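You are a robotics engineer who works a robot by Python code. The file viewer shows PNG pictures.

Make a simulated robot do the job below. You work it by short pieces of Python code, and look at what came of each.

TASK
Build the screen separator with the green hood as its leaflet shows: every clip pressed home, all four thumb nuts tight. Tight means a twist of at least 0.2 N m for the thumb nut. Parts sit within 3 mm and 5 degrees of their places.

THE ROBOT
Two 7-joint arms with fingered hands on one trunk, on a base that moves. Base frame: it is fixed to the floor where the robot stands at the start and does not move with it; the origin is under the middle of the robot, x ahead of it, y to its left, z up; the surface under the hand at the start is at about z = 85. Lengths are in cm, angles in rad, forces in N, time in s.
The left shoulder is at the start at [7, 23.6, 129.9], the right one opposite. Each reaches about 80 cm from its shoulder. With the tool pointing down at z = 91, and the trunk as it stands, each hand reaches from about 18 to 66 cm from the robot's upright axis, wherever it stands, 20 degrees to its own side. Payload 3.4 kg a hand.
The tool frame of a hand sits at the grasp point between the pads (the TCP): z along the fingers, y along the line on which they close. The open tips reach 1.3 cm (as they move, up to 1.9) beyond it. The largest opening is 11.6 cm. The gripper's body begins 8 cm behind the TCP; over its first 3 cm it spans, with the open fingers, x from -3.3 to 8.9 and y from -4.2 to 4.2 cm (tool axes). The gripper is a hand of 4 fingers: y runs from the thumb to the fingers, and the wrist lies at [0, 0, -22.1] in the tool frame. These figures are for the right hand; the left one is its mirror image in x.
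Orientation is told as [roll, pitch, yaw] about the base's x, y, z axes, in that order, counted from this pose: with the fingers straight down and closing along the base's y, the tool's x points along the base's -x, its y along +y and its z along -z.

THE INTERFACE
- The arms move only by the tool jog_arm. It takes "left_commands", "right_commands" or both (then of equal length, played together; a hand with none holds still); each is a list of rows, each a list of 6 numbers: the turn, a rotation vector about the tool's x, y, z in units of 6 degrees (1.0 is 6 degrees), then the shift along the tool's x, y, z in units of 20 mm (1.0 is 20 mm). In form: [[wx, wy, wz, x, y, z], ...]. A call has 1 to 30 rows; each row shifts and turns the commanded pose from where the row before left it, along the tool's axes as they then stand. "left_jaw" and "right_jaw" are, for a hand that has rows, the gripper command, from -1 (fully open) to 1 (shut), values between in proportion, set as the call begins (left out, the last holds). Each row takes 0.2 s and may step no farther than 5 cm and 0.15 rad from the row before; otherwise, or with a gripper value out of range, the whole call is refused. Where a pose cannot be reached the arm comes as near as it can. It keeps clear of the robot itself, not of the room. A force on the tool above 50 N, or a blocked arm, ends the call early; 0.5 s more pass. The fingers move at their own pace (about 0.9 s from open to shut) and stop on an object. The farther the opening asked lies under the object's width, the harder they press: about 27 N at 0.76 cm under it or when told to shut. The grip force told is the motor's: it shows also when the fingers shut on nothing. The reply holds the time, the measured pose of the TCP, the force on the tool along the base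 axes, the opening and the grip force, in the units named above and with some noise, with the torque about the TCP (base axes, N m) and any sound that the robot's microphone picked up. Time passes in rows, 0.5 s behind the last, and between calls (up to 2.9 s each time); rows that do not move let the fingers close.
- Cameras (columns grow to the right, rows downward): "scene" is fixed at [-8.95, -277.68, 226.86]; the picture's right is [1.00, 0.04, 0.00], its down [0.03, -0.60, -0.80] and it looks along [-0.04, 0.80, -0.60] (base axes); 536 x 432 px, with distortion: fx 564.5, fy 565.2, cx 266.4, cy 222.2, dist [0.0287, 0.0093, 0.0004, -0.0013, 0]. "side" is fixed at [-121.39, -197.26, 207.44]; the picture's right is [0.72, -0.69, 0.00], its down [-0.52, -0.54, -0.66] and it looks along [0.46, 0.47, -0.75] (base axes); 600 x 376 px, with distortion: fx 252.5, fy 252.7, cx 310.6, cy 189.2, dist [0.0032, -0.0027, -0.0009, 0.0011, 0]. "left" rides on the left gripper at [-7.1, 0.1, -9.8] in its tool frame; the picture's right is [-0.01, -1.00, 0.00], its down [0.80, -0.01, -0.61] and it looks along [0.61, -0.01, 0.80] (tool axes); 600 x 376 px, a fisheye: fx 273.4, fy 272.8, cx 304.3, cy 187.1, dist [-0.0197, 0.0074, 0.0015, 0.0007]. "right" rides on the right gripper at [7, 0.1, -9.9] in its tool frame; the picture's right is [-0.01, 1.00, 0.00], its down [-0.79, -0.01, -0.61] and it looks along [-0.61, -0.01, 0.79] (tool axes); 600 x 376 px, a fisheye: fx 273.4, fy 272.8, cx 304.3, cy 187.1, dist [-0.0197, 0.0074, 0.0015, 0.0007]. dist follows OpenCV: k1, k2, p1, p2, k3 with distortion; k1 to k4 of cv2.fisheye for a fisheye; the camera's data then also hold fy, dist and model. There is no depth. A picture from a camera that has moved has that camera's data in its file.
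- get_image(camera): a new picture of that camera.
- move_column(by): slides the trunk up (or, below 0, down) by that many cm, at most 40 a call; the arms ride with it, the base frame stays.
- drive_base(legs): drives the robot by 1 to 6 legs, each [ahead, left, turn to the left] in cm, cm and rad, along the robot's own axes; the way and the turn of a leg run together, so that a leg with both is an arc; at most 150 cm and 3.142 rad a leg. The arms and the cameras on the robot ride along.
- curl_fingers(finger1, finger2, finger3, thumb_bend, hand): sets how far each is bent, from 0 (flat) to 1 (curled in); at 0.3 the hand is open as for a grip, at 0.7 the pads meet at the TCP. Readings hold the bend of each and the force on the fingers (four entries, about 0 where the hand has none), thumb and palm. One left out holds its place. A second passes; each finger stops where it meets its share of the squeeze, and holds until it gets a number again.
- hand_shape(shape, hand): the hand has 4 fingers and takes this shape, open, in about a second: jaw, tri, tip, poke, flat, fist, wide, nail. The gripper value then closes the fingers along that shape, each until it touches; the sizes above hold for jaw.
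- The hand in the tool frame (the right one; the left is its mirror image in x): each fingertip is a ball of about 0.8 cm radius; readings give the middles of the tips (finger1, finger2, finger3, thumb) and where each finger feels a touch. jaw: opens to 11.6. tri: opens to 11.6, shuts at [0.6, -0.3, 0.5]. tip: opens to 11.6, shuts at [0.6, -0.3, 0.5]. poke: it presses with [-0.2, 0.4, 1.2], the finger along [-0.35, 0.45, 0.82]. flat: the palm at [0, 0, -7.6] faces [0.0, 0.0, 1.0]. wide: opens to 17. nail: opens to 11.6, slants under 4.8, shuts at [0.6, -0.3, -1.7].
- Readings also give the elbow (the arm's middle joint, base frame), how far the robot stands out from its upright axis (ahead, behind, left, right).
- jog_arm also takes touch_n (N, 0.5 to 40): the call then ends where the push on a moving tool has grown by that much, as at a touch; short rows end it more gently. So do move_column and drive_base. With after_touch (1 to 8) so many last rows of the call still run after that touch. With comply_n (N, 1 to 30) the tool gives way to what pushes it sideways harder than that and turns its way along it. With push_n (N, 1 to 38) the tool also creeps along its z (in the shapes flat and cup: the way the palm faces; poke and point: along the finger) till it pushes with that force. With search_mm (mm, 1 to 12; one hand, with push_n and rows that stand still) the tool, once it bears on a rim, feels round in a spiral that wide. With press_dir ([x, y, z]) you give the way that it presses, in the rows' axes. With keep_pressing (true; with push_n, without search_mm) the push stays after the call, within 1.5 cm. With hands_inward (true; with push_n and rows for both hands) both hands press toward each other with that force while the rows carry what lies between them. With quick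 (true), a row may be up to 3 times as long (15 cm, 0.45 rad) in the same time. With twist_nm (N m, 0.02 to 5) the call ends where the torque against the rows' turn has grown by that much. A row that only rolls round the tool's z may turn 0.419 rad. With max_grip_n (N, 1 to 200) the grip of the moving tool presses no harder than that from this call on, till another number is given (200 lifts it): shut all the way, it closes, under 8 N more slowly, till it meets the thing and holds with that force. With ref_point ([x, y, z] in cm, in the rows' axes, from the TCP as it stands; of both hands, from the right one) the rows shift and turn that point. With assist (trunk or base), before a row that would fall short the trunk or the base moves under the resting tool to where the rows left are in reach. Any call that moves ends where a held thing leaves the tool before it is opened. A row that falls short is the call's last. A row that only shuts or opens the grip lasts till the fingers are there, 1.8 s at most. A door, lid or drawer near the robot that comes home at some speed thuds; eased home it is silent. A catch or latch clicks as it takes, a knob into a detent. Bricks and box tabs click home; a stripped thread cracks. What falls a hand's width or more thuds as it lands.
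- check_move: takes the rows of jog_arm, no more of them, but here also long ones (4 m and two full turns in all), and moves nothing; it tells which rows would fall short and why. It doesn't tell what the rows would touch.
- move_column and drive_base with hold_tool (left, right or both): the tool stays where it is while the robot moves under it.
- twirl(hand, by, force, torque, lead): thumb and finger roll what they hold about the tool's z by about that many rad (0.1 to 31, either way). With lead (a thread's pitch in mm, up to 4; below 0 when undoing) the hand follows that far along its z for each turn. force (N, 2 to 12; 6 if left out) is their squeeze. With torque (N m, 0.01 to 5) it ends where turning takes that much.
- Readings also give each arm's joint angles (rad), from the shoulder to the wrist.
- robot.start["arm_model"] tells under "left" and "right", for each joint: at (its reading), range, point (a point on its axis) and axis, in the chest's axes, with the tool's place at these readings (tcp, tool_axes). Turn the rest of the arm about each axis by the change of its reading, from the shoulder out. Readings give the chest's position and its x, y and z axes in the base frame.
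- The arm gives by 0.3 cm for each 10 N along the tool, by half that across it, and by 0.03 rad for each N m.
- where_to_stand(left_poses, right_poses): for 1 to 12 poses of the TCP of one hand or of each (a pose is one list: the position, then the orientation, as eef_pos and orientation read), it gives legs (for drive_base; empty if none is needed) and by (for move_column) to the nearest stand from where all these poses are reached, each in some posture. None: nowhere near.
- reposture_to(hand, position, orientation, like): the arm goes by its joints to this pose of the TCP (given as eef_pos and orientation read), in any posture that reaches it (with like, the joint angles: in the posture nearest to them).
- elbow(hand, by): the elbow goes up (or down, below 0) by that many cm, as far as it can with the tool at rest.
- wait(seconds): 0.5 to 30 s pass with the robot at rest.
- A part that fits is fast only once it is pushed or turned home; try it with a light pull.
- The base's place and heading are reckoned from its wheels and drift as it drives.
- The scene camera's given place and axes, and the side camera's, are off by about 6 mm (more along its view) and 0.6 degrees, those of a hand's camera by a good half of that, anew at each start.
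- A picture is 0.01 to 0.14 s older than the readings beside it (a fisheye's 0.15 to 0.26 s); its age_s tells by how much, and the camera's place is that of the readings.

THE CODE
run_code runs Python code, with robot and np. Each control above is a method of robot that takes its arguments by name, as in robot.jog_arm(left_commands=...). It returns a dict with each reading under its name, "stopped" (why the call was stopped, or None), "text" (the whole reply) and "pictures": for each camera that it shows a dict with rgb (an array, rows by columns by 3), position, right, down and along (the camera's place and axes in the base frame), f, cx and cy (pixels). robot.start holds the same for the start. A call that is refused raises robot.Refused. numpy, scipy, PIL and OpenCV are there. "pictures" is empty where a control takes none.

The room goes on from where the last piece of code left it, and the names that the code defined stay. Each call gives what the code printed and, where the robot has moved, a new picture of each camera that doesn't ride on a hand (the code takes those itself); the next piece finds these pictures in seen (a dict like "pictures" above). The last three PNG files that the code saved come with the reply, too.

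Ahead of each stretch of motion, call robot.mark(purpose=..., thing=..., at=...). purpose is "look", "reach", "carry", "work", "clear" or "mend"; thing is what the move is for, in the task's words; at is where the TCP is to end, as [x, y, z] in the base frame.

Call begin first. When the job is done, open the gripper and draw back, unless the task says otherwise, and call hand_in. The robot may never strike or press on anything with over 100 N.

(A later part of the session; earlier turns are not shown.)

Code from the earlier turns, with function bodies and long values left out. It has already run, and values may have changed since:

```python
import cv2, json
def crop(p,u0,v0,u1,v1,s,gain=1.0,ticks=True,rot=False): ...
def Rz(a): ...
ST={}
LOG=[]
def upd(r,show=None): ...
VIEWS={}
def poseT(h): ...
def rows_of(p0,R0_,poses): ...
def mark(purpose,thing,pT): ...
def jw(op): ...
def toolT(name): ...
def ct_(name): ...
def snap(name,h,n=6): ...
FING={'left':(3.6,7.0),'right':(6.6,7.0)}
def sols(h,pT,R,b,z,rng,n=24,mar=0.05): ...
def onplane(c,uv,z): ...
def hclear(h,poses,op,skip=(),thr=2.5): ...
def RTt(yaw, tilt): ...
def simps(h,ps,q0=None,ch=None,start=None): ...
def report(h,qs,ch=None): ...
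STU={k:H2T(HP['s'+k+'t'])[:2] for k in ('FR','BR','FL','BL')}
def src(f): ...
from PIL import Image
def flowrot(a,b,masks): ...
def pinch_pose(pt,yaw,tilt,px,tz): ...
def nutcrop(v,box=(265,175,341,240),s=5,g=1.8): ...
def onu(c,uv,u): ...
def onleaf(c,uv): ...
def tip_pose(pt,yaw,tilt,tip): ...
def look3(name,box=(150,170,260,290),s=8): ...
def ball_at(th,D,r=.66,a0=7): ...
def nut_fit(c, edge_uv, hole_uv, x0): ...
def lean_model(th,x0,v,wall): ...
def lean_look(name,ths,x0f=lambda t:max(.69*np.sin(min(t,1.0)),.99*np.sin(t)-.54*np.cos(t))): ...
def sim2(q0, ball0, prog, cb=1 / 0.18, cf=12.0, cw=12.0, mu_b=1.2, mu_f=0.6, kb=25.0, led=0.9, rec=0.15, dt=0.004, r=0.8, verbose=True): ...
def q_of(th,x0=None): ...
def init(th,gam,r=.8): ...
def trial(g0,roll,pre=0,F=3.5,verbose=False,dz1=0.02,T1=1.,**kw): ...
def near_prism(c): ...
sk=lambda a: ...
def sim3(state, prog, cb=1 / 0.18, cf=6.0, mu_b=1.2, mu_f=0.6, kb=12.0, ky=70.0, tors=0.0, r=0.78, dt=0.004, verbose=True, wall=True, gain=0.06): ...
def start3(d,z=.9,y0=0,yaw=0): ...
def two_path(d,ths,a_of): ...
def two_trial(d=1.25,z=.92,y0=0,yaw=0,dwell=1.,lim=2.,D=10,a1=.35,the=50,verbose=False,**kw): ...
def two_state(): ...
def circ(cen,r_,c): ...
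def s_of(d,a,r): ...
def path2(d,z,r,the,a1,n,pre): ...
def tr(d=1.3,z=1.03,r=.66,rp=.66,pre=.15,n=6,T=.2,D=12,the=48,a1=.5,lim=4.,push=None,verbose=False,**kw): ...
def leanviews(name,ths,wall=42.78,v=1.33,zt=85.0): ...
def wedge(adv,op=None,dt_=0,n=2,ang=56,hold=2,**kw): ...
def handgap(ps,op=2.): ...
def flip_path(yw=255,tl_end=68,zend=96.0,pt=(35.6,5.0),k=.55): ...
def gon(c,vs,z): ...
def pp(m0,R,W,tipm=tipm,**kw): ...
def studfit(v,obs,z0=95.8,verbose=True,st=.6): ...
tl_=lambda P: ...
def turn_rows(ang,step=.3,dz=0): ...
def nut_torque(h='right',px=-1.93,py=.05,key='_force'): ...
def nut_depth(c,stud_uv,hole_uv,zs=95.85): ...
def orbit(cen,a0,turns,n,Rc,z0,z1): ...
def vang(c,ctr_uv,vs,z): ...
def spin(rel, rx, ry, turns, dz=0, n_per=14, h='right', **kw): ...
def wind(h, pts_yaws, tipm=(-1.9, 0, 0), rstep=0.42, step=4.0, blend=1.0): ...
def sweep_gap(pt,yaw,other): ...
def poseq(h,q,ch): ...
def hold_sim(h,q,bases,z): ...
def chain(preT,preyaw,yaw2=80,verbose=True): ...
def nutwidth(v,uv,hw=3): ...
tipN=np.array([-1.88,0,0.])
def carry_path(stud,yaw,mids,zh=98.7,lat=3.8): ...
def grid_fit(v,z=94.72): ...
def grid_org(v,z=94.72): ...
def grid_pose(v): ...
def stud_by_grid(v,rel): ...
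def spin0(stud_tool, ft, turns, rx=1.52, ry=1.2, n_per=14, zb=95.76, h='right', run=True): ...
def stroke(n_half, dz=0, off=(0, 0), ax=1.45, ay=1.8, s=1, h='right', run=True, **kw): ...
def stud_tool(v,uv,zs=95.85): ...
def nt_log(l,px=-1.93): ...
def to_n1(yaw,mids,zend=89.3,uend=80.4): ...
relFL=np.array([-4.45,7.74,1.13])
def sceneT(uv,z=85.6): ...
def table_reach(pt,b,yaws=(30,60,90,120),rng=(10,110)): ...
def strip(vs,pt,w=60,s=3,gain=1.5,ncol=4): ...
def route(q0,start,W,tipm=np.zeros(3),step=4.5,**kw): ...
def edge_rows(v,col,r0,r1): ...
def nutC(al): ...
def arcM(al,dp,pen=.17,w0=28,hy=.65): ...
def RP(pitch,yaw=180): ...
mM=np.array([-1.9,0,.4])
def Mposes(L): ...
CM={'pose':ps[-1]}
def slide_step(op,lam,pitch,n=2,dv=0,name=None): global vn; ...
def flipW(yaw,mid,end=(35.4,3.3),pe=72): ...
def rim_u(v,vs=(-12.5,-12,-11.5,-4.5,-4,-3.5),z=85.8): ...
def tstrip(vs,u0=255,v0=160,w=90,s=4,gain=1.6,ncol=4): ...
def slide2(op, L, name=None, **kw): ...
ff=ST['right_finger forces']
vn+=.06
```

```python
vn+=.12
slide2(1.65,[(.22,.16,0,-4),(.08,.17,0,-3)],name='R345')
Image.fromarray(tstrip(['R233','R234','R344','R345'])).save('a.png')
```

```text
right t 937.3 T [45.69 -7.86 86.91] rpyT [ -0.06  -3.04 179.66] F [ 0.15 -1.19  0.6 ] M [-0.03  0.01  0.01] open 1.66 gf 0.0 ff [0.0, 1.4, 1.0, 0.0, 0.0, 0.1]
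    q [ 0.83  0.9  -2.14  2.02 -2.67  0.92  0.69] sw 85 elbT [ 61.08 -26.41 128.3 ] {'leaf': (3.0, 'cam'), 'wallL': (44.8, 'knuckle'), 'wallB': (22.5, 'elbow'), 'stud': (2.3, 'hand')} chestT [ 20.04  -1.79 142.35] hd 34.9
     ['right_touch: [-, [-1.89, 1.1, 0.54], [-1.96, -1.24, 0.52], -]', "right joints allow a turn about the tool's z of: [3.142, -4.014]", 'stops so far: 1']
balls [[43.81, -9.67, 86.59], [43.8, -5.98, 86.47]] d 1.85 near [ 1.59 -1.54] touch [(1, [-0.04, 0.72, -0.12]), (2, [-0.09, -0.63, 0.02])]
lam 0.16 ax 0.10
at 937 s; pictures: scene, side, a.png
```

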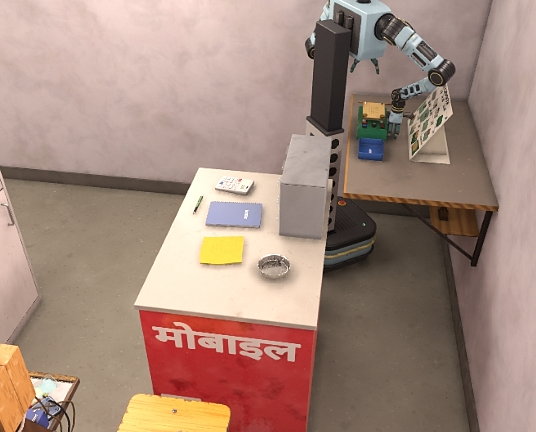

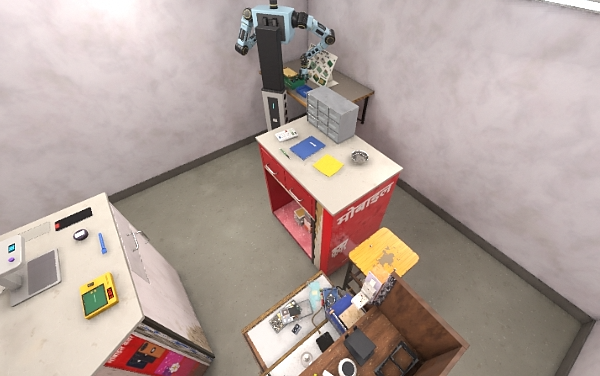

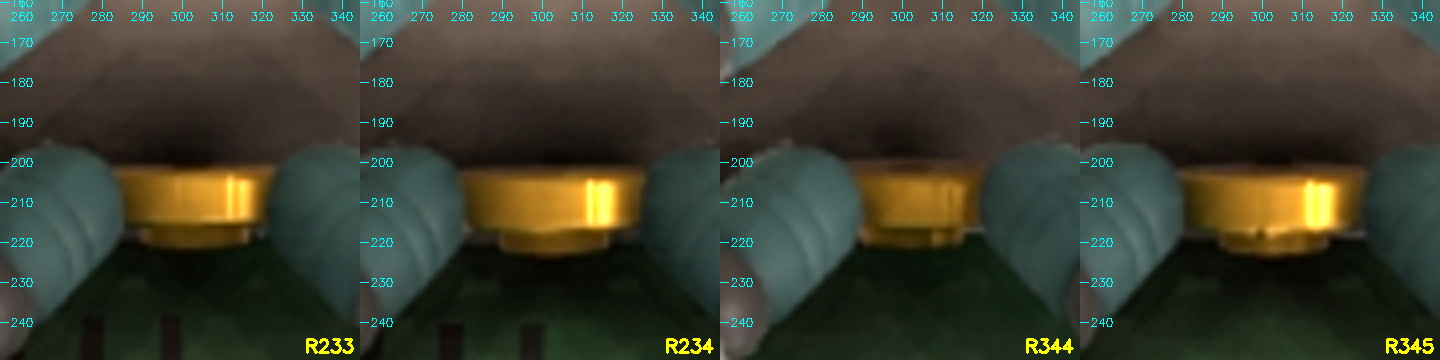

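```python
r=upd(robot.jog_arm(right_commands=[[0]*6],right_jaw=1.,max_grip_n=14),'right'); two_state(); snap('R346','right')
Image.fromarray(tstrip(['R234','R235','R345','R346'])).save('a.png')
```

```text
right t 938.9 T [45.67 -7.83 86.88] rpyT [ -0.06  -3.04 179.66] F [-0.    0.81  0.3 ] M [ 0.02 -0.01 -0.01] open 0.53 gf 14.0 ff [0.0, 11.6, 11.7, 0.1, 0.1, 0.0]
    q [ 0.83  0.9  -2.14  2.02 -2.67  0.92  0.69] sw 85 elbT [ 61.05 -26.01 128.65] {'leaf': (3.0, 'cam'), 'wallL': (44.8, 'knuckle'), 'wallB': (22.5, 'elbow'), 'stud': (2.2, 'hand')} chestT [ 20.03  -1.78 142.36] hd 34.9
     ['left_mean force: [-0.05, 0.0, 0.06]', 'right_mean force: [0.03, -0.18, -0.06]', 'right_touch: [-, [-1.9, 1.19, 0.39], [-1.83, -1.21, 0.37], -]', "right joints allow a turn about the tool's z of: [3.142, -4.014]", 'stops so far: 1']
balls [[43.74, -9.24, 86.58], [43.81, -6.43, 86.58]] d 1.40 near [ 0.43 -0.4 ] touch [(1, [0.0, 0.23, 0.01]), (2, [0.02, -0.18, 0.03])]
at 939 s; pictures: scene, side, a.png
```

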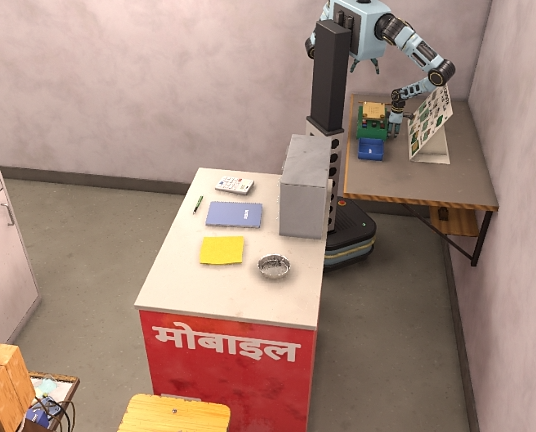

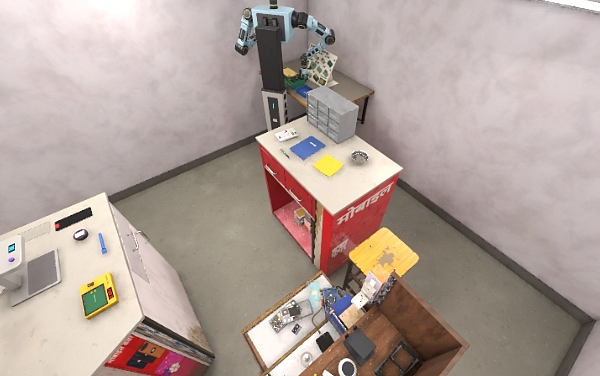

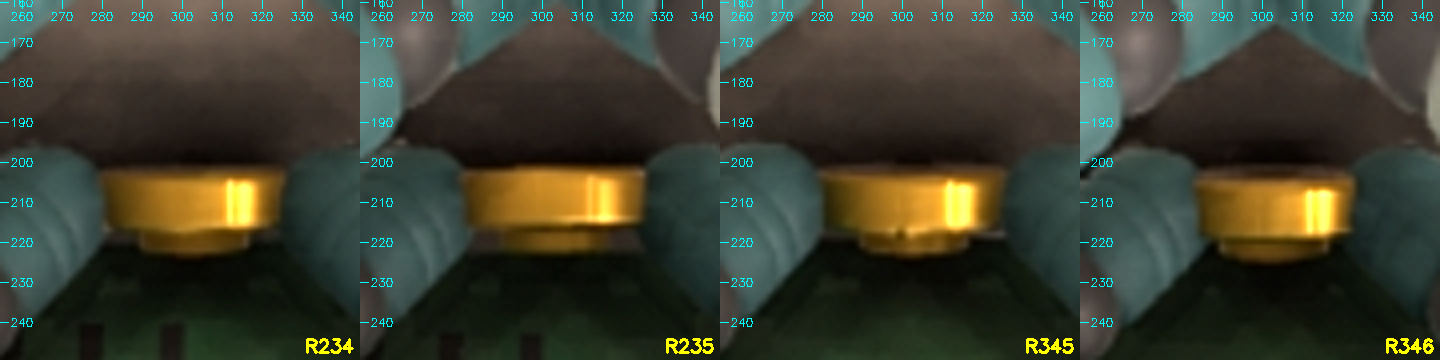

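```python
pc,Rc=CM['pose']; Mc=pc+Rc@mM
ps=Mposes([(Mc[0]+.25,Mc[2]+.3,-3),(Mc[0]+.7,Mc[2]+1.0,-2)]); mark('carry','thumb nut',np.array([35.4,3.3,96.5])-RTt(315,70)@mM)
r=upd(robot.jog_arm(right_commands=rows_of(pc,Rc,ps),max_grip_n=9),'right'); CM['pose']=ps[-1]; two_state(); snap('R347','right')
Image.fromarray(tstrip(['R235','R236','R346','R347'])).save('a.png')
```

```text
right t 939.9 T [46.29 -7.67 87.76] rpyT [ -0.29  -2.06 179.72] F [0.29 0.14 0.4 ] M [-0.02 -0.    0.  ] open 0.48 gf 8.8 ff [0.0, 7.4, 7.4, 0.1, 0.1, 0.0]
    q [ 0.85  0.93 -2.13  2.06 -2.67  0.95  0.68] sw 85 elbT [ 61.15 -26.86 129.19] {'leaf': (3.2, 'cam'), 'wallL': (44.8, 'knuckle'), 'wallB': (22.3, 'elbow'), 'stud': (2.9, 'hand')} chestT [ 20.03  -1.78 142.36] hd 34.9
     ['right_touch: [-, [-1.89, 1.29, 0.32], [-1.92, -1.21, 0.46], -]', "right joints allow a turn about the tool's z of: [3.142, -4.014]", 'stops so far: 1']
balls [[44.37, -9.07, 87.42], [44.43, -6.26, 87.43]] d 1.40 near [ 0.43 -0.4 ] touch [(1, [0.01, 0.13, 0.08]), (2, [-0.07, -0.18, -0.06])]
at 940 s; pictures: scene, side, a.png
```

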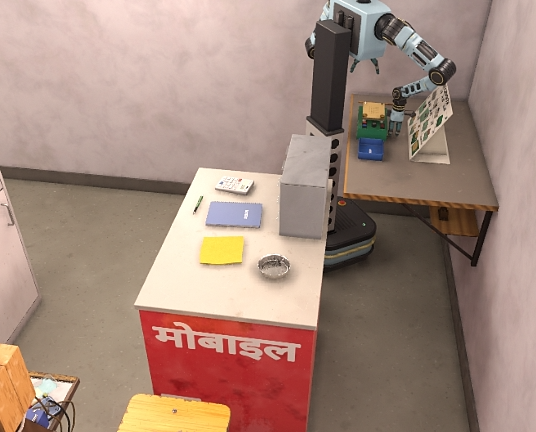

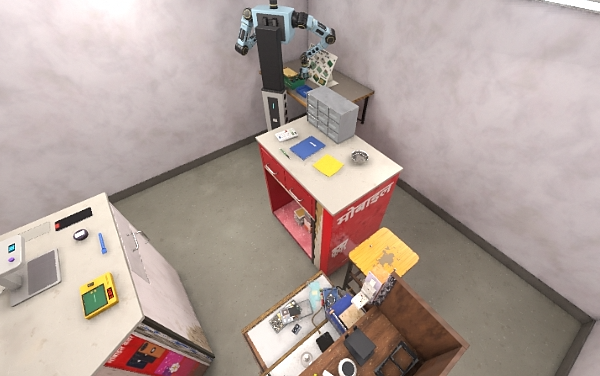

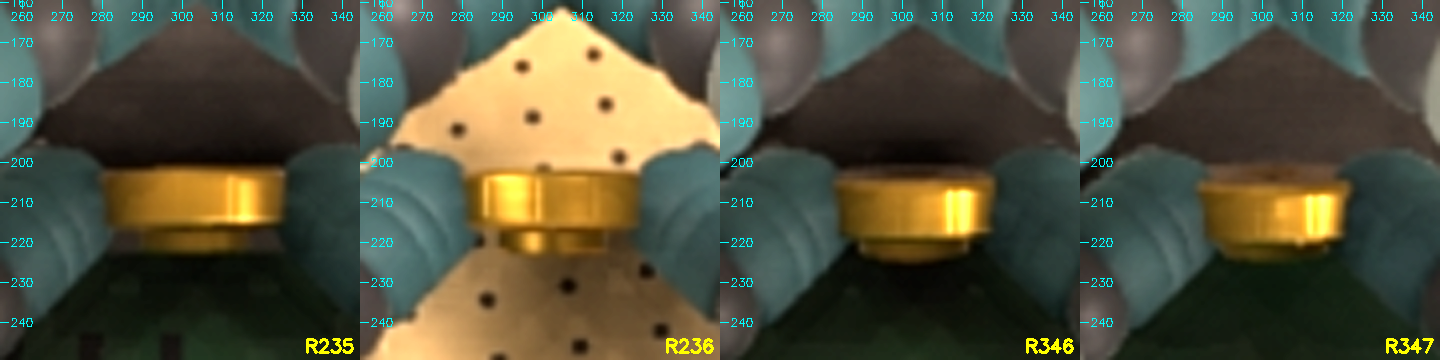

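```python
start=CM['pose']; q0=np.array(ST['right_joint angles'])
W=[((45.4,vn,89.5),181,0),((46.5,vn+.5,93),190,0),((46,-3,99),240,0),((42,3,99.5),310,15),((35.5,3.6,98.2),315,62),((35.2,3.6,97.2),315,68)]
ps,qs=route(q0,start,W,tipm=mM,blend=2.); report('right',qs); print(handgap(ps))
rows=rows_of(*start,ps); c=robot.check_move(right_commands=rows); print(c['text'][:200])
if 'every row is in reach' in c['text']:
    r=upd(robot.jog_arm(right_commands=rows,max_grip_n=6),'right'); CM['pose']=ps[-1]; two_state(); p=snap('R348','right')
    Image.fromarray(tstrip(['R235','R236','R347','R348'])).save('a.png'); Image.fromarray(cv2.resize(p['rgb'],None,fx=2,fy=2)).save('b.png')
```

```text
24 sw [86, 85, 86, 87, 87, 88, 87, 87, 87, 87, 86, 85, 84, 83, 81, 79, 77, 77, 76, 75, 74, 71, 67, 64]
   leaf [(4.0, 'ca'), (4.8, 'ca'), (5.6, 'ca'), (6.7, 'ca'), (7.9, 'ca'), (8.6, 'ti'), (9.2, 'kn'), (9.8, 'kn'), (10.4, 'kn'), (11.0, 'kn'), (11.8, 'kn'), (12.4, 'kn'), (12.7, 'kn'), (13.2, 'kn'), (13.7, 'kn'), (14.3, 'kn'), (15.0, 'kn'), (15.4, 'kn'), (15.8, 'kn'), (15.8, 'fo'), (14.7, 'fo'), (13.5, 'fo'), (12.2, 'fo'), (11.2, 'wr')]
   wall (17.5, 'elbow') q [ 0.94  0.93 -2.29  1.95 -2.84 -0.39 -1.49] {'hood': 1.17, 'gold': 1.7}
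right [0.94, 0.93, -2.29, 1.95, -2.84, -0.39, -1.49] sw 64 {'wallL': (31.3, 'cam'), 'leaf': (4.0, 'cam')} margin 0.02 j5 minq2 0.56 minq4 1.95
13.4
every row is in reach
right fingertips at the last pose, as now bent (base frame): [[35.0, 1.1, 100.8], [36.6, 0.6, 97.2], [34.4, -1.1, 97.2], [34.3, 0.6, 100.8]]
right t 945.4 T [34.98  3.52 99.09] rpyT [  0.52  67.95 -44.48] F [ 0.56  0.37 -0.4 ] M [-0.03  0.03  0.02] open 0.47 gf 5.9 ff [0.0, 4.3, 4.3, 0.0, 0.0, 0.1]
    q [ 1.1   0.82 -2.51  1.96 -2.46 -0.45 -1.79] sw 53 elbT [ 63.51 -23.16 131.4 ] {'leaf': (11.1, 'fore'), 'wallL': (36.6, 'tip'), 'wallB': (20.0, 'elbow'), 'stud': (2.9, 'hand')} chestT [ 20.02  -1.81 142.35] hd 34.9
     ['right_touch: [-, [-1.91, 1.09, 0.44], [-1.97, -1.23, 0.46], -]', "right joints allow a turn about the tool's z of: [4.887, -1.396]", 'stops so far: 1']
balls [[36.23, 4.28, 97.18], [34.23, 2.31, 97.22]] d 1.40 near [ 0.43 -0.4 ] touch [(1, [-0.26, -0.21, -0.03]), (2, [0.11, 0.12, -0.13])]
at 945 s; pictures: scene, side, a.png, b.png
```

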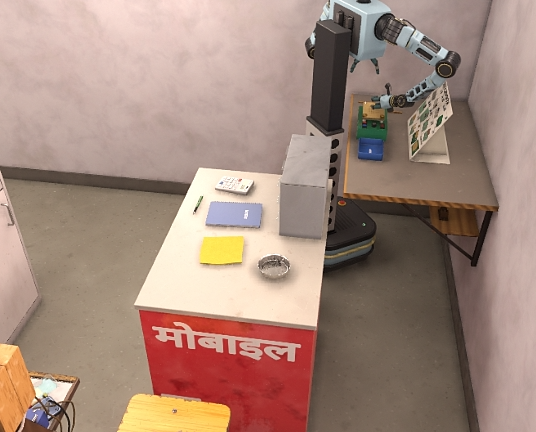

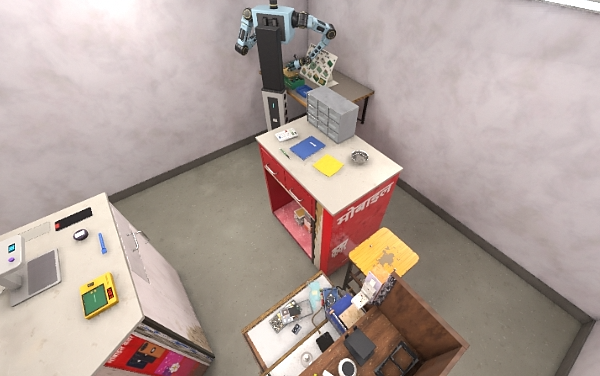

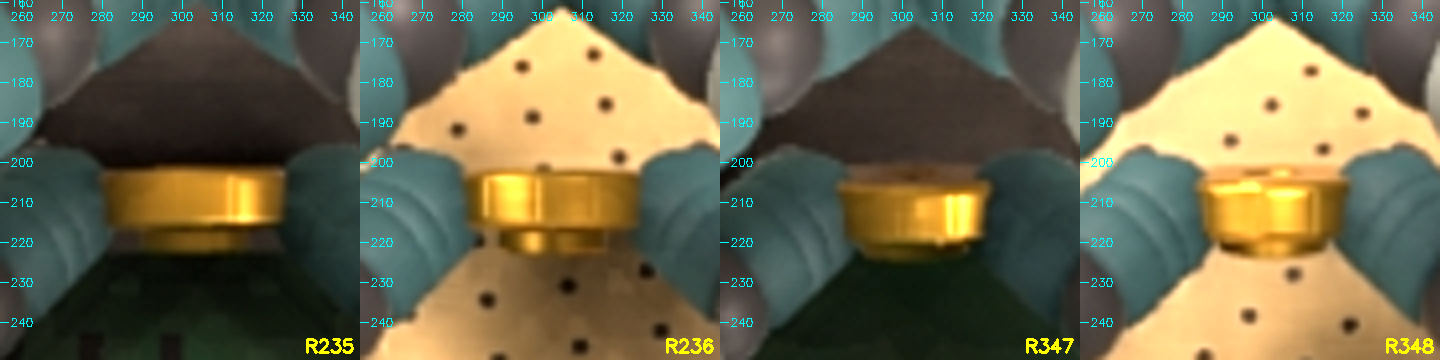

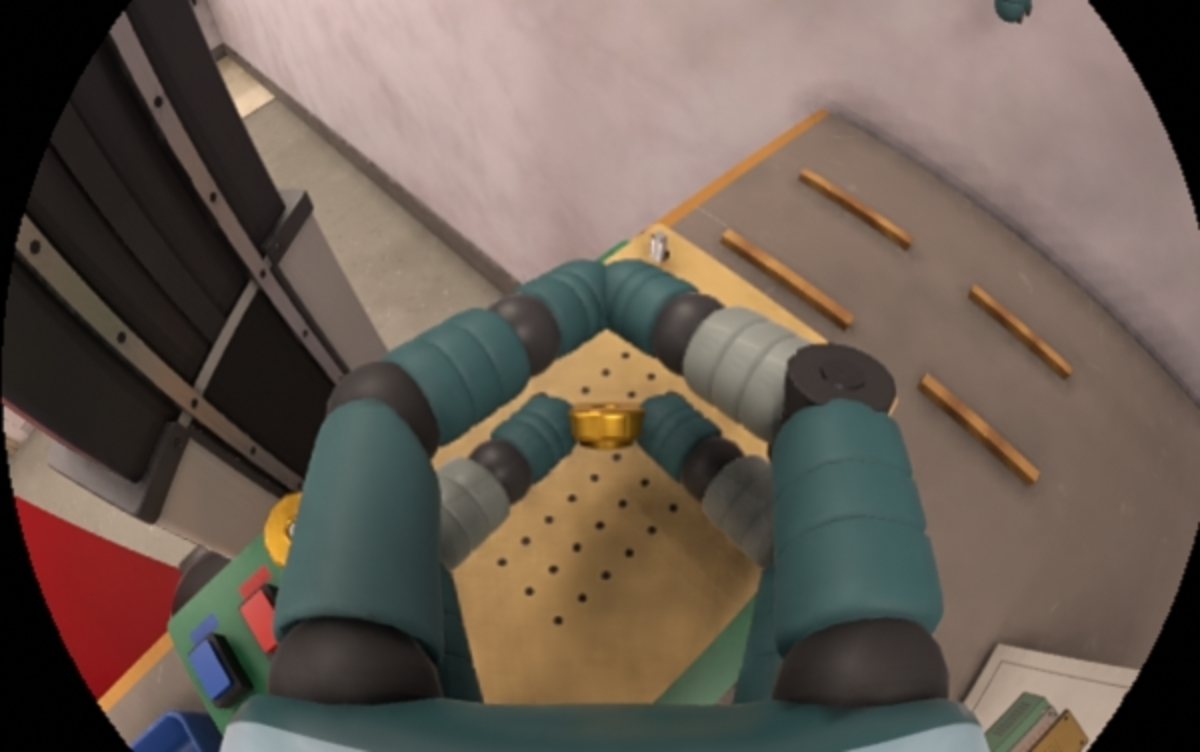

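```python
pc,Rc=CM['pose']
ps=[(pc+[0,0,-.55],Rc),(pc+[0,0,-1.0],Rc),(pc+[0,0,-1.2],Rc)]
r=upd(robot.jog_arm(right_commands=rows_of(pc,Rc,ps),touch_n=2.5),'right'); CM['pose']=ps[-1] if not r.get('stopped') else poseT('right'); two_state(); snap('R349','right')
Image.fromarray(tstrip(['R236','R237','R348','R349'])).save('a.png')
```

```text
right t 946.6 T [35.05  3.58 97.91] rpyT [  0.4  67.9 -44.6] F [ 1.31 -0.04  0.2 ] M [-0.01  0.02 -0.01] open 0.43 gf 5.8 ff [0.1, 4.6, 4.6, 0.0, 0.0, 0.1]
    q [ 1.07  0.8  -2.5   1.91 -2.45 -0.47 -1.79] sw 53 elbT [ 63.58 -22.87 130.74] {'leaf': (10.7, 'wrist'), 'wallL': (36.6, 'tip'), 'wallB': (20.3, 'elbow'), 'stud': (1.8, 'hand')} chestT [ 20.04  -1.78 142.35] hd 34.9
     ['right_touch: [-, [-1.97, 1.08, 0.49], [-1.95, -1.19, 0.4], -]', "right joints allow a turn about the tool's z of: [4.887, -1.396]", 'stops so far: 1']
balls [[36.3, 4.35, 96.0], [34.3, 2.37, 96.04]] d 1.40 near [ 0.43 -0.5 ] touch [(1, [-0.28, -0.2, -0.1]), (2, [0.17, 0.12, -0.09])]
at 947 s; pictures: scene, side, a.png
```

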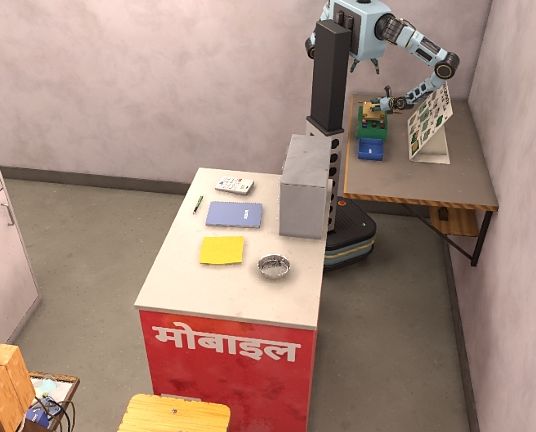

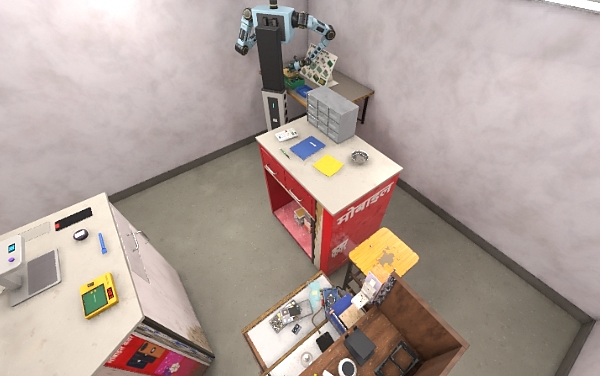

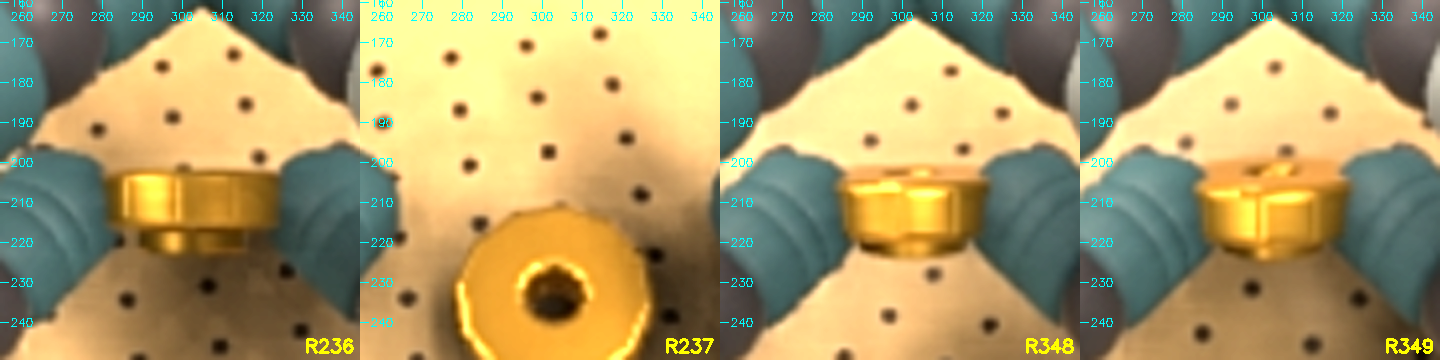

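```python
mark('clear','thumb nut',poseT('right')[0])
r=upd(robot.jog_arm(right_commands=[[0]*6],right_jaw=jw(4.),max_grip_n=200),'right'); p=snap('R350','right')
Image.fromarray(crop(p,260,190,350,280,9,1.0)).save('a.png')
```

```text
right t 947.7 T [35.06  3.63 97.88] rpyT [  0.34  67.78 -44.65] F [ 0.53  0.57 -0.7 ] M [-0.01 -0.   -0.02] open 4.01 gf 0.2 ff [0.0, 0.0, 0.1, 0.0, 0.0, 0.1]
    q [ 1.07  0.79 -2.5   1.91 -2.45 -0.47 -1.79] sw 53 elbT [ 63.43 -22.7  130.75] {'leaf': (10.6, 'wrist'), 'wallL': (36.5, 'tip'), 'wallB': (20.3, 'elbow'), 'stud': (1.8, 'hand')} chestT [ 20.03  -1.77 142.34] hd 34.9
     ['left_mean force: [0.04, 0.22, -0.01]', 'right_mean force: [0.11, -0.25, 0.22]', "right joints allow a turn about the tool's z of: [4.887, -1.396]", 'stops so far: 1']
at 948 s; pictures: scene, side, a.png
```

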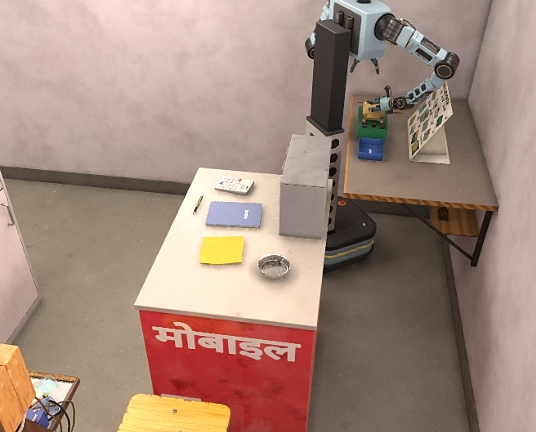

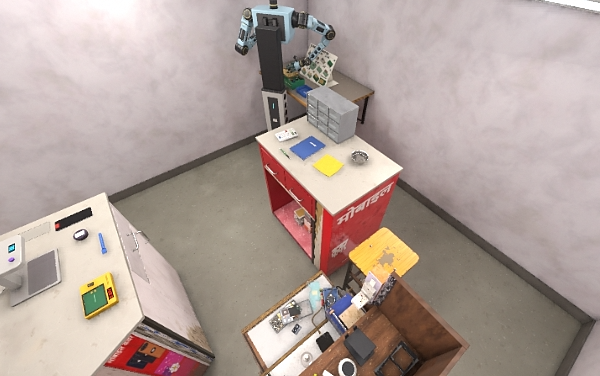

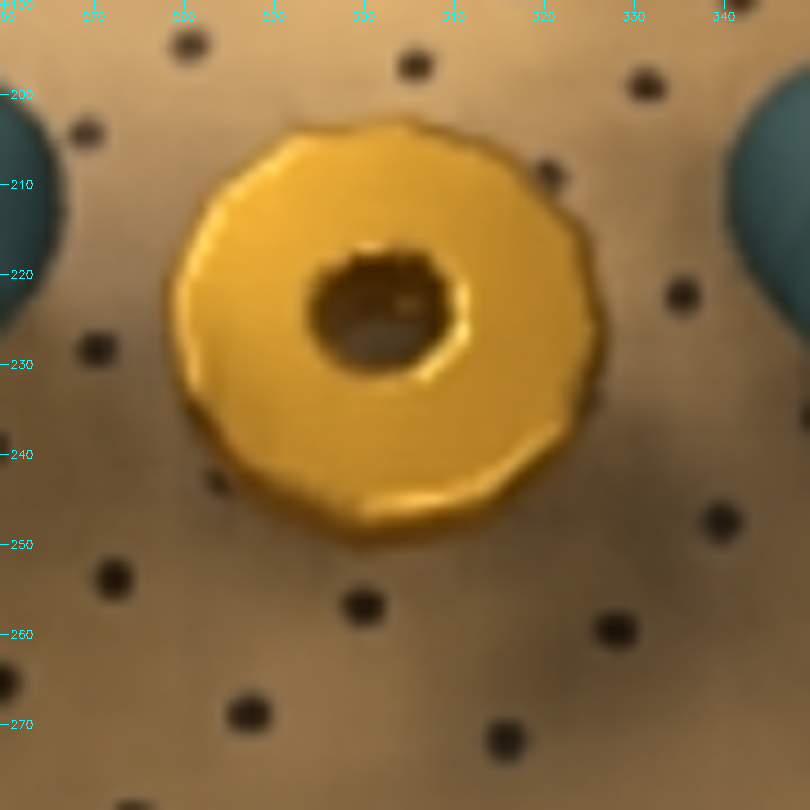

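```python
c=ct_('R350'); NP=onplane(c,(302.3,224.5),95.72); print(NP)
vang(c,(302.3,224.8),[(304.5,203),(315,206.5),(324,215),(326.5,226),(323,237),(313,245),(300.5,247.5),(288,243),(280,233),(278,222),(283,210.5),(292,204)],95.72)
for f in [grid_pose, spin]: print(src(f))
print(relFL if 'relFL' in globals() else None, FING)
for i in range(304,322):
    L_=LOG[i]; tp=np.array(L_['right_fingertips']); print(i,L_['time'],np.round(L_['right_eef_pos'],2).tolist(),np.round(np.degrees(L_['right_orientation']),0).tolist(),L_.get('right_shape'),'F',np.round(L_['right_force'],0).tolist(),'ff',np.round(L_['right_finger forces'][:5],0).tolist(),'tips',tp[[1,2]].round(2).tolist(),(L_.get('stopped') or '')[:30])
```

```text
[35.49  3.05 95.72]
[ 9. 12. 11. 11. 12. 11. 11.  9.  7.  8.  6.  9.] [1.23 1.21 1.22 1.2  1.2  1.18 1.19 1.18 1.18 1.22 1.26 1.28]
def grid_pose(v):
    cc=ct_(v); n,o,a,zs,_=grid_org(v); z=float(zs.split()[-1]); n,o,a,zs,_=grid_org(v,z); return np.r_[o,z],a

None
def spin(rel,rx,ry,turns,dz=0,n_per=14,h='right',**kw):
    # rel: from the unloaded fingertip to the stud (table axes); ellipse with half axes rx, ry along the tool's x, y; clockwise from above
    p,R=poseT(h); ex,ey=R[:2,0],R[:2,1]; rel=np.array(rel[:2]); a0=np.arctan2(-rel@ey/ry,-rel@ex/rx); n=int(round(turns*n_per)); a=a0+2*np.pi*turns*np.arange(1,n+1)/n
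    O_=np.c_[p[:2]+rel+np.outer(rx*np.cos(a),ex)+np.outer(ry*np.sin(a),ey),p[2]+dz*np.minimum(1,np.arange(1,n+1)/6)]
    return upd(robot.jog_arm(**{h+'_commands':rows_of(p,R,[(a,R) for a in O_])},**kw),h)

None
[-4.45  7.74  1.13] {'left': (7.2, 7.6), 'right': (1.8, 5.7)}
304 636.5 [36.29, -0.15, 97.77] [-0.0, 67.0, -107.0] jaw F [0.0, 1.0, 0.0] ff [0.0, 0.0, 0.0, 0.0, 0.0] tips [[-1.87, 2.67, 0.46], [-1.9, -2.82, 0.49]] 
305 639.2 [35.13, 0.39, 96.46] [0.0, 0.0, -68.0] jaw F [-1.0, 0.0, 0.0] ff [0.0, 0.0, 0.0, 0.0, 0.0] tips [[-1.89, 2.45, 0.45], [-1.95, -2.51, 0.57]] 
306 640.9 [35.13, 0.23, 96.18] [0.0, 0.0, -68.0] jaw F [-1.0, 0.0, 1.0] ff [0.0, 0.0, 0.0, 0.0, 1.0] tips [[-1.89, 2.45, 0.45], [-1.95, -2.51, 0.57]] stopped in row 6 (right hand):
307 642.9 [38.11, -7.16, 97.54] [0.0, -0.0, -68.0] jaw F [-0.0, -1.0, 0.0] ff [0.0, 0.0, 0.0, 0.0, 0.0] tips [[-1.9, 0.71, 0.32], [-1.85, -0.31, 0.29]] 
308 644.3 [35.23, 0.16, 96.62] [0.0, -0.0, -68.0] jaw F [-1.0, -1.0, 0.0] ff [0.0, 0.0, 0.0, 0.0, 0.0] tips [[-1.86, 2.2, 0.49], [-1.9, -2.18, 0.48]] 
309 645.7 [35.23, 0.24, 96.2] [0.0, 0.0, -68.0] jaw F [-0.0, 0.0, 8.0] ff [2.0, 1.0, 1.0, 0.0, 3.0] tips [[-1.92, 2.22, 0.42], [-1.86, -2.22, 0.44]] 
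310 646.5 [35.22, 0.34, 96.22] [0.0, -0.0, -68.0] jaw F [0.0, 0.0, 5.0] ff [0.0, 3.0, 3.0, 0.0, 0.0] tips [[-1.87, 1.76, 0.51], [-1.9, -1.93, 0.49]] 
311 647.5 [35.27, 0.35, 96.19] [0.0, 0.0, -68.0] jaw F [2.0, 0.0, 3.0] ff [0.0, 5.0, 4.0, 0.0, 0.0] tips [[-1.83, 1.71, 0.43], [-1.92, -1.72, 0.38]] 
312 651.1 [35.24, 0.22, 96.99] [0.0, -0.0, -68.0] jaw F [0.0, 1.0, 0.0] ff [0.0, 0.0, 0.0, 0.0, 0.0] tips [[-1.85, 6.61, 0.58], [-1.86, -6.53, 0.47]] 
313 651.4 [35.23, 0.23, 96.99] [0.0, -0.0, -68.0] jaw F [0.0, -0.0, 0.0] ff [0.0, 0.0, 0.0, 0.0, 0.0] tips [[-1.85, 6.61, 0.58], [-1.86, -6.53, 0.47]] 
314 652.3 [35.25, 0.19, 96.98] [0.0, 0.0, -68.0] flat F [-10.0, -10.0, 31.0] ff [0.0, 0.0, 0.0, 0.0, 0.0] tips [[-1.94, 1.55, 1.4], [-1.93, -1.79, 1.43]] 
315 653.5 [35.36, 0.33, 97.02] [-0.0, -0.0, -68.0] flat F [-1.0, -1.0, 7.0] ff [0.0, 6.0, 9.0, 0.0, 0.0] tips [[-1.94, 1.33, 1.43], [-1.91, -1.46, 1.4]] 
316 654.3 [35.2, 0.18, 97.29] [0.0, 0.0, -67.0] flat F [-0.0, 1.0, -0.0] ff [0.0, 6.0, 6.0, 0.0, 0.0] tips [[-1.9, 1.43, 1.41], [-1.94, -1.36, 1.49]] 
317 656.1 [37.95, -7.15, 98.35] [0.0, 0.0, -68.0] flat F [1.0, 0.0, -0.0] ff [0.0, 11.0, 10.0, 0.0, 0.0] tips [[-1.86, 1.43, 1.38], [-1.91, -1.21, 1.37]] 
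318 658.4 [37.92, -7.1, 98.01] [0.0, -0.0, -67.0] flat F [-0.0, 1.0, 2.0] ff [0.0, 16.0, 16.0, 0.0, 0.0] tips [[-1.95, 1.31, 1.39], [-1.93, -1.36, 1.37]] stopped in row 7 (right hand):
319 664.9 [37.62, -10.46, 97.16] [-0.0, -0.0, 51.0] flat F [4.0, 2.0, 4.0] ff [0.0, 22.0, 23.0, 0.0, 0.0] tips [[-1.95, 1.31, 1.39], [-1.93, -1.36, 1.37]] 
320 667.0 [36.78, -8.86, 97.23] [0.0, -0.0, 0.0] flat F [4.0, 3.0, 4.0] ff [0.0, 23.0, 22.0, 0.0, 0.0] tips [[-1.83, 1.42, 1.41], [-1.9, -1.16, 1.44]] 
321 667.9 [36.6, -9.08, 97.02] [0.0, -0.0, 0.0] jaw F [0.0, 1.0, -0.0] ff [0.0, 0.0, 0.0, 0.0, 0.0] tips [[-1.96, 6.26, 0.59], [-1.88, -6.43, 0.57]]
at 948 s; pictures: none, as the robot has not moved
```

```python
FING['right']=(6.6,7.4)
start=CM['pose']; q0=np.array(ST['right_joint angles']); m0=start[0]+start[1]@mM
W=[(m0+[0,0,1.6],314,63),((35.5,3.1,99.),300,30),((35.49,3.05,98.2),272,5),((35.49,3.05,97.3),265,0)]
ps,qs=route(q0,start,W,tipm=mM,blend=1.5); report('right',qs); print(handgap(ps,11.6),hclear('right',ps[1:],11.6,skip=('nutA','nut3'),thr=2.5))
rows=rows_of(*start,ps); c=robot.check_move(right_commands=rows); print(c['text'][:200])
if 'every row is in reach' in c['text']:
    mark('reach','thumb nut',ps[-1][0]-[0,0,.6])
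    r=upd(robot.jog_arm(right_commands=rows,right_jaw=-1.),'right'); CM['pose']=ps[-1]; p=snap('R351','right')
    Image.fromarray(crop(p,260,155,350,245,9,1.0)).save('a.png')
```

```text
12 sw [59, 77, 99, 114, 127, 154, 123, 100, 102, 103, 104, 104]
   leaf [(11.8, 'fo'), (13.8, 'fo'), (14.8, 'el'), (14.5, 'el'), (13.6, 'el'), (17.2, 'ti'), (11.6, 'el'), (14.4, 'el'), (13.9, 'el'), (13.4, 'el'), (13.0, 'el'), (12.7, 'el')]
   wall (19.8, 'elbow') q [ 1.1   0.29 -2.14  2.18 -2.37  1.34 -0.32] {'gold': 1.65}
right [1.1, 0.29, -2.14, 2.18, -2.37, 1.34, -0.32] sw 104 {'wallL': (26.9, 'cam'), 'leaf': (11.6, 'elbow')} margin 0.02 j5 minq2 0.29 minq4 2.02
9.5 {'gold': 1.82, 'sBL': 2.15}
right hand would fall short: row 7 (row 7: joint 5 at its end (1 is at the shoulder); short by 0.2 cm and 0.07 rad; another posture of the arm reaches the last pose; with assist the robot looks for a
at 948 s; pictures: scene, side
```

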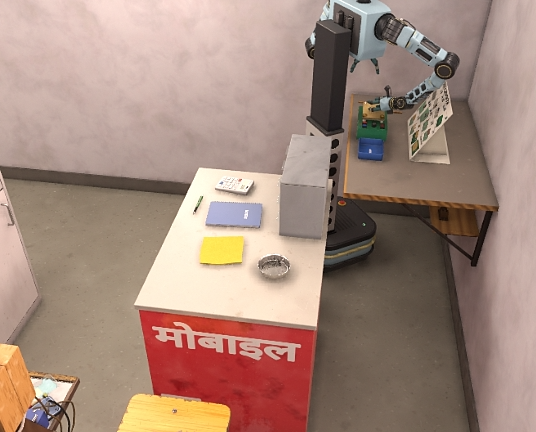

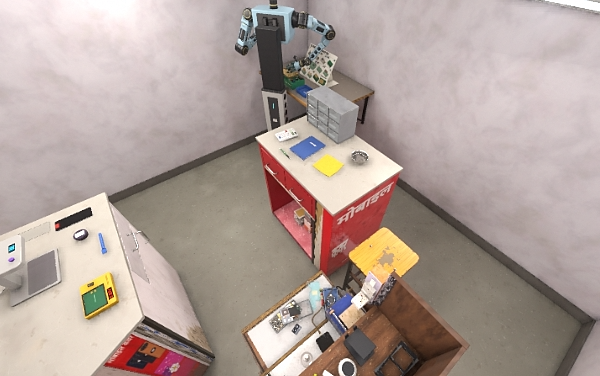

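```python
W=[(m0+[0,0,1.6],315,63),((35.7,3.1,99.2),312,24),((35.49,3.05,98.6),290,5),((35.49,3.05,97.3),265,0)]
ps,qs=route(q0,start,W,tipm=mM,blend=1.5); report('right',qs); print(handgap(ps,11.6),hclear('right',ps[1:],11.6,skip=('nutA','nut3'),thr=2.5))
rows=rows_of(*start,ps); c=robot.check_move(right_commands=rows); print(c['text'][:200])
if 'every row is in reach' in c['text']:
    mark('reach','thumb nut',ps[-1][0]-[0,0,.6])
    r=upd(robot.jog_arm(right_commands=rows,right_jaw=-1.),'right'); CM['pose']=ps[-1]; p=snap('R351','right')
    Image.fromarray(crop(p,260,155,350,245,9,1.0)).save('a.png')
```

```text
13 sw [59, 74, 92, 105, 114, 121, 126, 129, 132, 134, 136, 138, 139]
   leaf [(11.8, 'fo'), (13.6, 'fo'), (14.6, 'el'), (13.8, 'el'), (12.6, 'el'), (11.3, 'el'), (10.4, 'el'), (9.8, 'el'), (9.5, 'el'), (9.6, 'el'), (9.8, 'el'), (10.1, 'el'), (10.3, 'el')]
   wall (20.0, 'elbow') q [ 0.54  0.48 -1.69  2.18 -2.66  1.64 -0.73] {'gold': 1.7}
right [0.54, 0.48, -1.69, 2.18, -2.66, 1.64, -0.73] sw 139 {'wallL': (26.9, 'cam'), 'leaf': (9.5, 'elbow')} margin 0.08 j3 minq2 0.48 minq4 2.02
8.7 {'gold': 1.82, 'sBL': 2.02}
every row is in reach
right fingertips at the last pose, as now bent (base frame): [[39.2, 2.3, 97.2], [38.4, -1.4, 97.2], [32.9, -0.2, 97.3], [33.7, 3.5, 97.3]]
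right t 950.8 T [35.59  4.83 97.72] rpyT [ -0.11   0.   -95.3 ] F [-0.07 -1.02 -0.1 ] M [-0.01  0.03 -0.01] open 11.58 gf 0.0 ff [0.0, 0.0, 0.1, 0.0, 0.0, 0.1]
    q [ 0.55  0.48 -1.69  2.19 -2.65  1.63 -0.72] sw 138 elbT [ 55.69 -18.1  120.85] {'leaf': (10.3, 'elbow'), 'wallL': (26.9, 'cam'), 'wallB': (27.9, 'elbow'), 'stud': (3.2, 'tip')} chestT [ 20.    -1.82 142.56] hd 34.9
     ["right joints allow a turn about the tool's z of: [3.84, -3.316]", 'stops so far: 1']
at 951 s; pictures: scene, side, a.png
```

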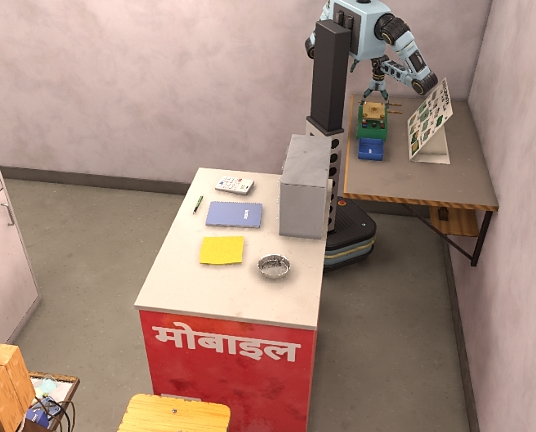

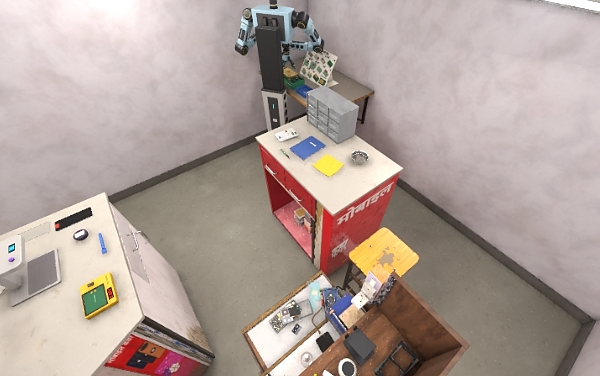

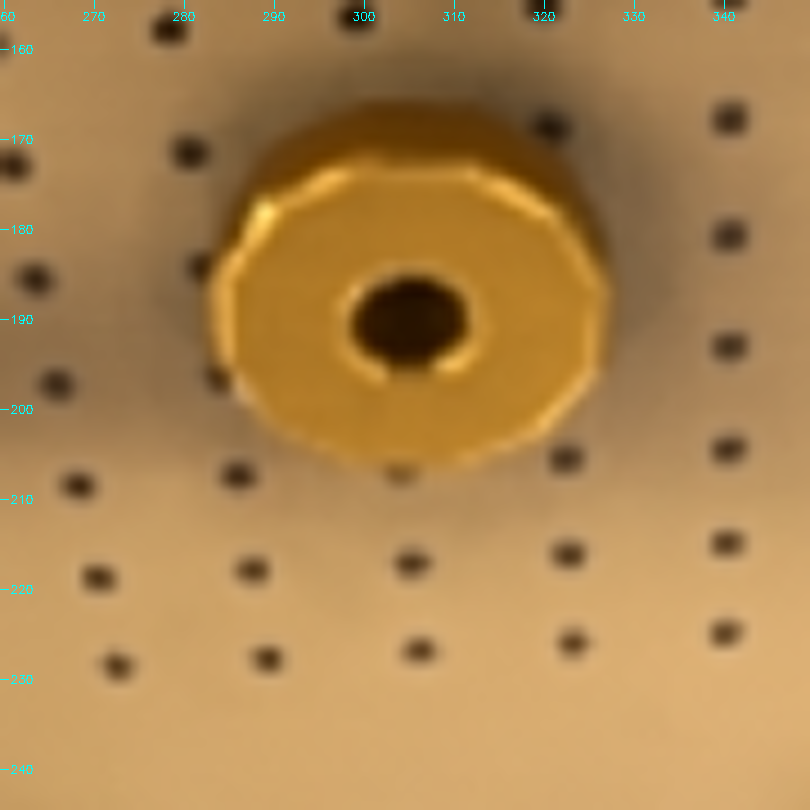

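```python
o,a=grid_pose('R351'); print('grid',o,a,toolT('R351')[0])
zt=o[2]+1.0
s=stud_tool('R351',(305.2,190.6),zt); print(s); vang(ct_('R351'),(305.2,190.6),[(299,172.5),(311.5,172.8),(322,178.5),(327,187.5),(326,196),(320,202.5),(285,196.5),(283.5,186),(288.5,177.5)],zt)
print('FL',stud_by_grid('R351',relFL), o+Rz(np.radians(a))@np.array(relFL))
for k in ('R238','R243','R244','R245','R265','R264'):
    if k in VIEWS: print(k,toolT(k)[0].round(2))
q0=np.array(ST['right_joint angles']); start=poseT('right'); FLp=STU['FL']
W=[((35.5,3.05,99),265,0),((FLp[0],FLp[1],98.7),255,0),((FLp[0],FLp[1],98.),255,0),((FLp[0],FLp[1],97.6),170,0),((FLp[0],FLp[1],97.3),85,0)]
ps,qs=route(q0,start,W,tipm=tipN); report('right',qs); print(handgap(ps))
```

```text
grid [35.27  2.86 94.65] -1.34 [35.54  4.83 97.72]
[-1.75  0.11  2.07]
[10.  9.  7.  5.  6.  9. 15.  9.  9.] [1.23 1.21 1.19 1.19 1.21 1.19 1.18 1.2  1.23]
FL [ 5.42 -5.06  1.95] [31.01 10.7  95.78]
R238 [35.12  3.72 96.53]
R243 [35.19  3.57 96.2 ]
R244 [35.19  3.65 96.2 ]
R245 [35.25  3.67 96.18]
R265 [ 79.39 -28.01  87.27]
R264 [ 79.39 -27.81  87.56]
24 sw [138, 142, 144, 146, 148, 151, 153, 155, 158, 158, 158, 158, 158, 158, 158, 158, 158, 158, 157, 157, 157, 157, 157, 157]
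   leaf [(10.4, 'el'), (11.8, 'el'), (13.3, 'el'), (13.5, 'el'), (13.8, 'el'), (14.1, 'el'), (14.5, 'el'), (14.9, 'el'), (15.3, 'el'), (15.4, 'el'), (15.3, 'el'), (15.2, 'el'), (15.1, 'el'), (15.0, 'el'), (15.0, 'el'), (14.9, 'el'), (14.8, 'el'), (14.8, 'el'), (14.8, 'el'), (14.7, 'el'), (14.7, 'el'), (14.7, 'el'), (14.8, 'el'), (14.8, 'el')]
   wall (28.2, 'elbow') q [ 0.29  0.27 -1.54  2.03 -2.84  1.76  2.29] {'gold': 1.37, 'sFL': 0.65}
right [0.29, 0.27, -1.54, 2.03, -2.84, 1.76, 2.29] sw 157 {'wallL': (19.8, 'cam'), 'leaf': (10.4, 'elbow')} margin 0.02 j5 minq2 0.17 minq4 1.93
3.5
at 951 s; pictures: none, as the robot has not moved
```

```python
c=robot.check_move(right_commands=rows_of(*start,ps)); print(c['text'][:260])
o_,ch=sols('right',start[0],start[1],(20.0,-1.8,34.9),142.5,(20,140),n=36,mar=.05)
for s_,q in o_:
    if q[5]<0: continue
    qs=simps('right',ps,q0=q,start=start); print(s_,end=' '); report('right',qs)
```

```text
every row is in reach
right fingertips at the last pose, as now bent (base frame): [[24.9, 4.8, 96.7], [25.6, 8.5, 96.7], [38.6, 5.8, 96.8], [37.8, 2.1, 96.8]]
60 right [1.02, 0.08, -2.08, 2.02, -2.32, 1.38, 2.85] sw 109 {'wallL': (19.6, 'cam'), 'leaf': (13.3, 'elbow')} margin 0.08 j2 minq2 -0.32 minq4 1.93
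70 right [0.85, 0.17, -1.96, 2.02, -2.43, 1.5, 2.73] sw 121 {'wallL': (19.6, 'cam'), 'leaf': (11.5, 'elbow')} margin 0.19 j2 minq2 -0.22 minq4 1.93
80 right [0.68, 0.22, -1.84, 2.02, -2.54, 1.6, 2.6] sw 132 {'wallL': (19.6, 'cam'), 'leaf': (11.0, 'elbow')} margin 0.26 j3 minq2 -0.12 minq4 1.93
90 right [0.51, 0.26, -1.7, 2.02, -2.67, 1.68, 2.47] sw 143 {'wallL': (19.6, 'cam'), 'leaf': (10.9, 'elbow')} margin 0.19 j5 minq2 -0.04 minq4 1.93
100 right [0.33, 0.27, -1.56, 2.02, -2.81, 1.74, 2.32] sw 155 {'wallL': (19.6, 'cam'), 'leaf': (10.9, 'elbow')} margin 0.06 j5 minq2 0.03 minq4 1.93
110 right [0.29, 0.27, -1.53, 2.02, -2.84, 1.76, 2.28] sw 157 {'wallL': (19.6, 'cam'), 'leaf': (11.2, 'elbow')} margin 0.02 j5 minq2 0.09 minq4 1.93
120 right [0.28, 0.27, -1.53, 2.02, -2.84, 1.76, 2.28] sw 157 {'wallL': (19.6, 'cam'), 'leaf': (10.3, 'elbow')} margin 0.02 j5 minq2 0.13 minq4 1.93
130 right [0.29, 0.27, -1.53, 2.02, -2.84, 1.76, 2.28] sw 157 {'wallL': (19.7, 'cam'), 'leaf': (9.8, 'elbow')} margin 0.02 j5 minq2 0.16 minq4 1.93
140 right [0.29, 0.27, -1.53, 2.02, -2.84, 1.76, 2.28] sw 157 {'wallL': (19.7, 'cam'), 'leaf': (10.7, 'elbow')} margin 0.02 j5 minq2 0.17 minq4 1.93
at 951 s; pictures: scene, side
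```

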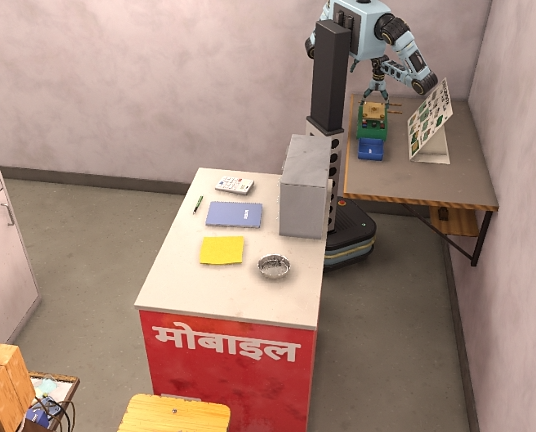

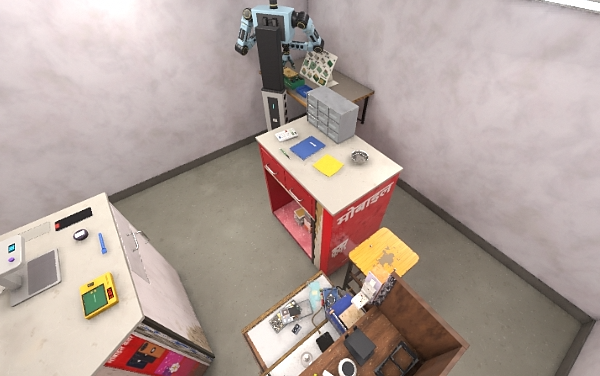

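```python
pc,Rc=CM['pose']
tg=pc+Rc@np.array([.12,.08,.66]); ps=[(pc+(tg-pc)*.6,Rc),(tg,Rc)]
r=upd(robot.jog_arm(right_commands=rows_of(pc,Rc,ps)),'right'); CM['pose']=ps[-1]; p=snap('R352','right')
o,a=grid_pose('R352'); print(o,toolT('R352')[0])
Image.fromarray(tstrip(['R265','R351','R352'],ncol=3,s=6,gain=1.)).save('a.png')
```

```text
right t 951.7 T [35.72  4.9  97.07] rpyT [ -0.11  -0.11 -95.25] F [-0.21 -0.73 -0.8 ] M [-0.01 -0.03  0.  ] open 11.58 gf 0.0 ff [0.0, 0.0, 0.1, 0.1, 0.1, 0.0]
    q [ 0.55  0.48 -1.7   2.16 -2.65  1.61 -0.73] sw 137 elbT [ 55.67 -18.34 120.63] {'leaf': (10.3, 'elbow'), 'wallL': (26.7, 'cam'), 'wallB': (28.0, 'elbow'), 'stud': (2.7, 'tip')} chestT [ 20.    -1.82 142.56] hd 34.9
     ["right joints allow a turn about the tool's z of: [4.014, -3.316]", 'stops so far: 1']
[35.31  2.84 94.63] [35.72  5.   97.05]
at 952 s; pictures: scene, side, a.png
```

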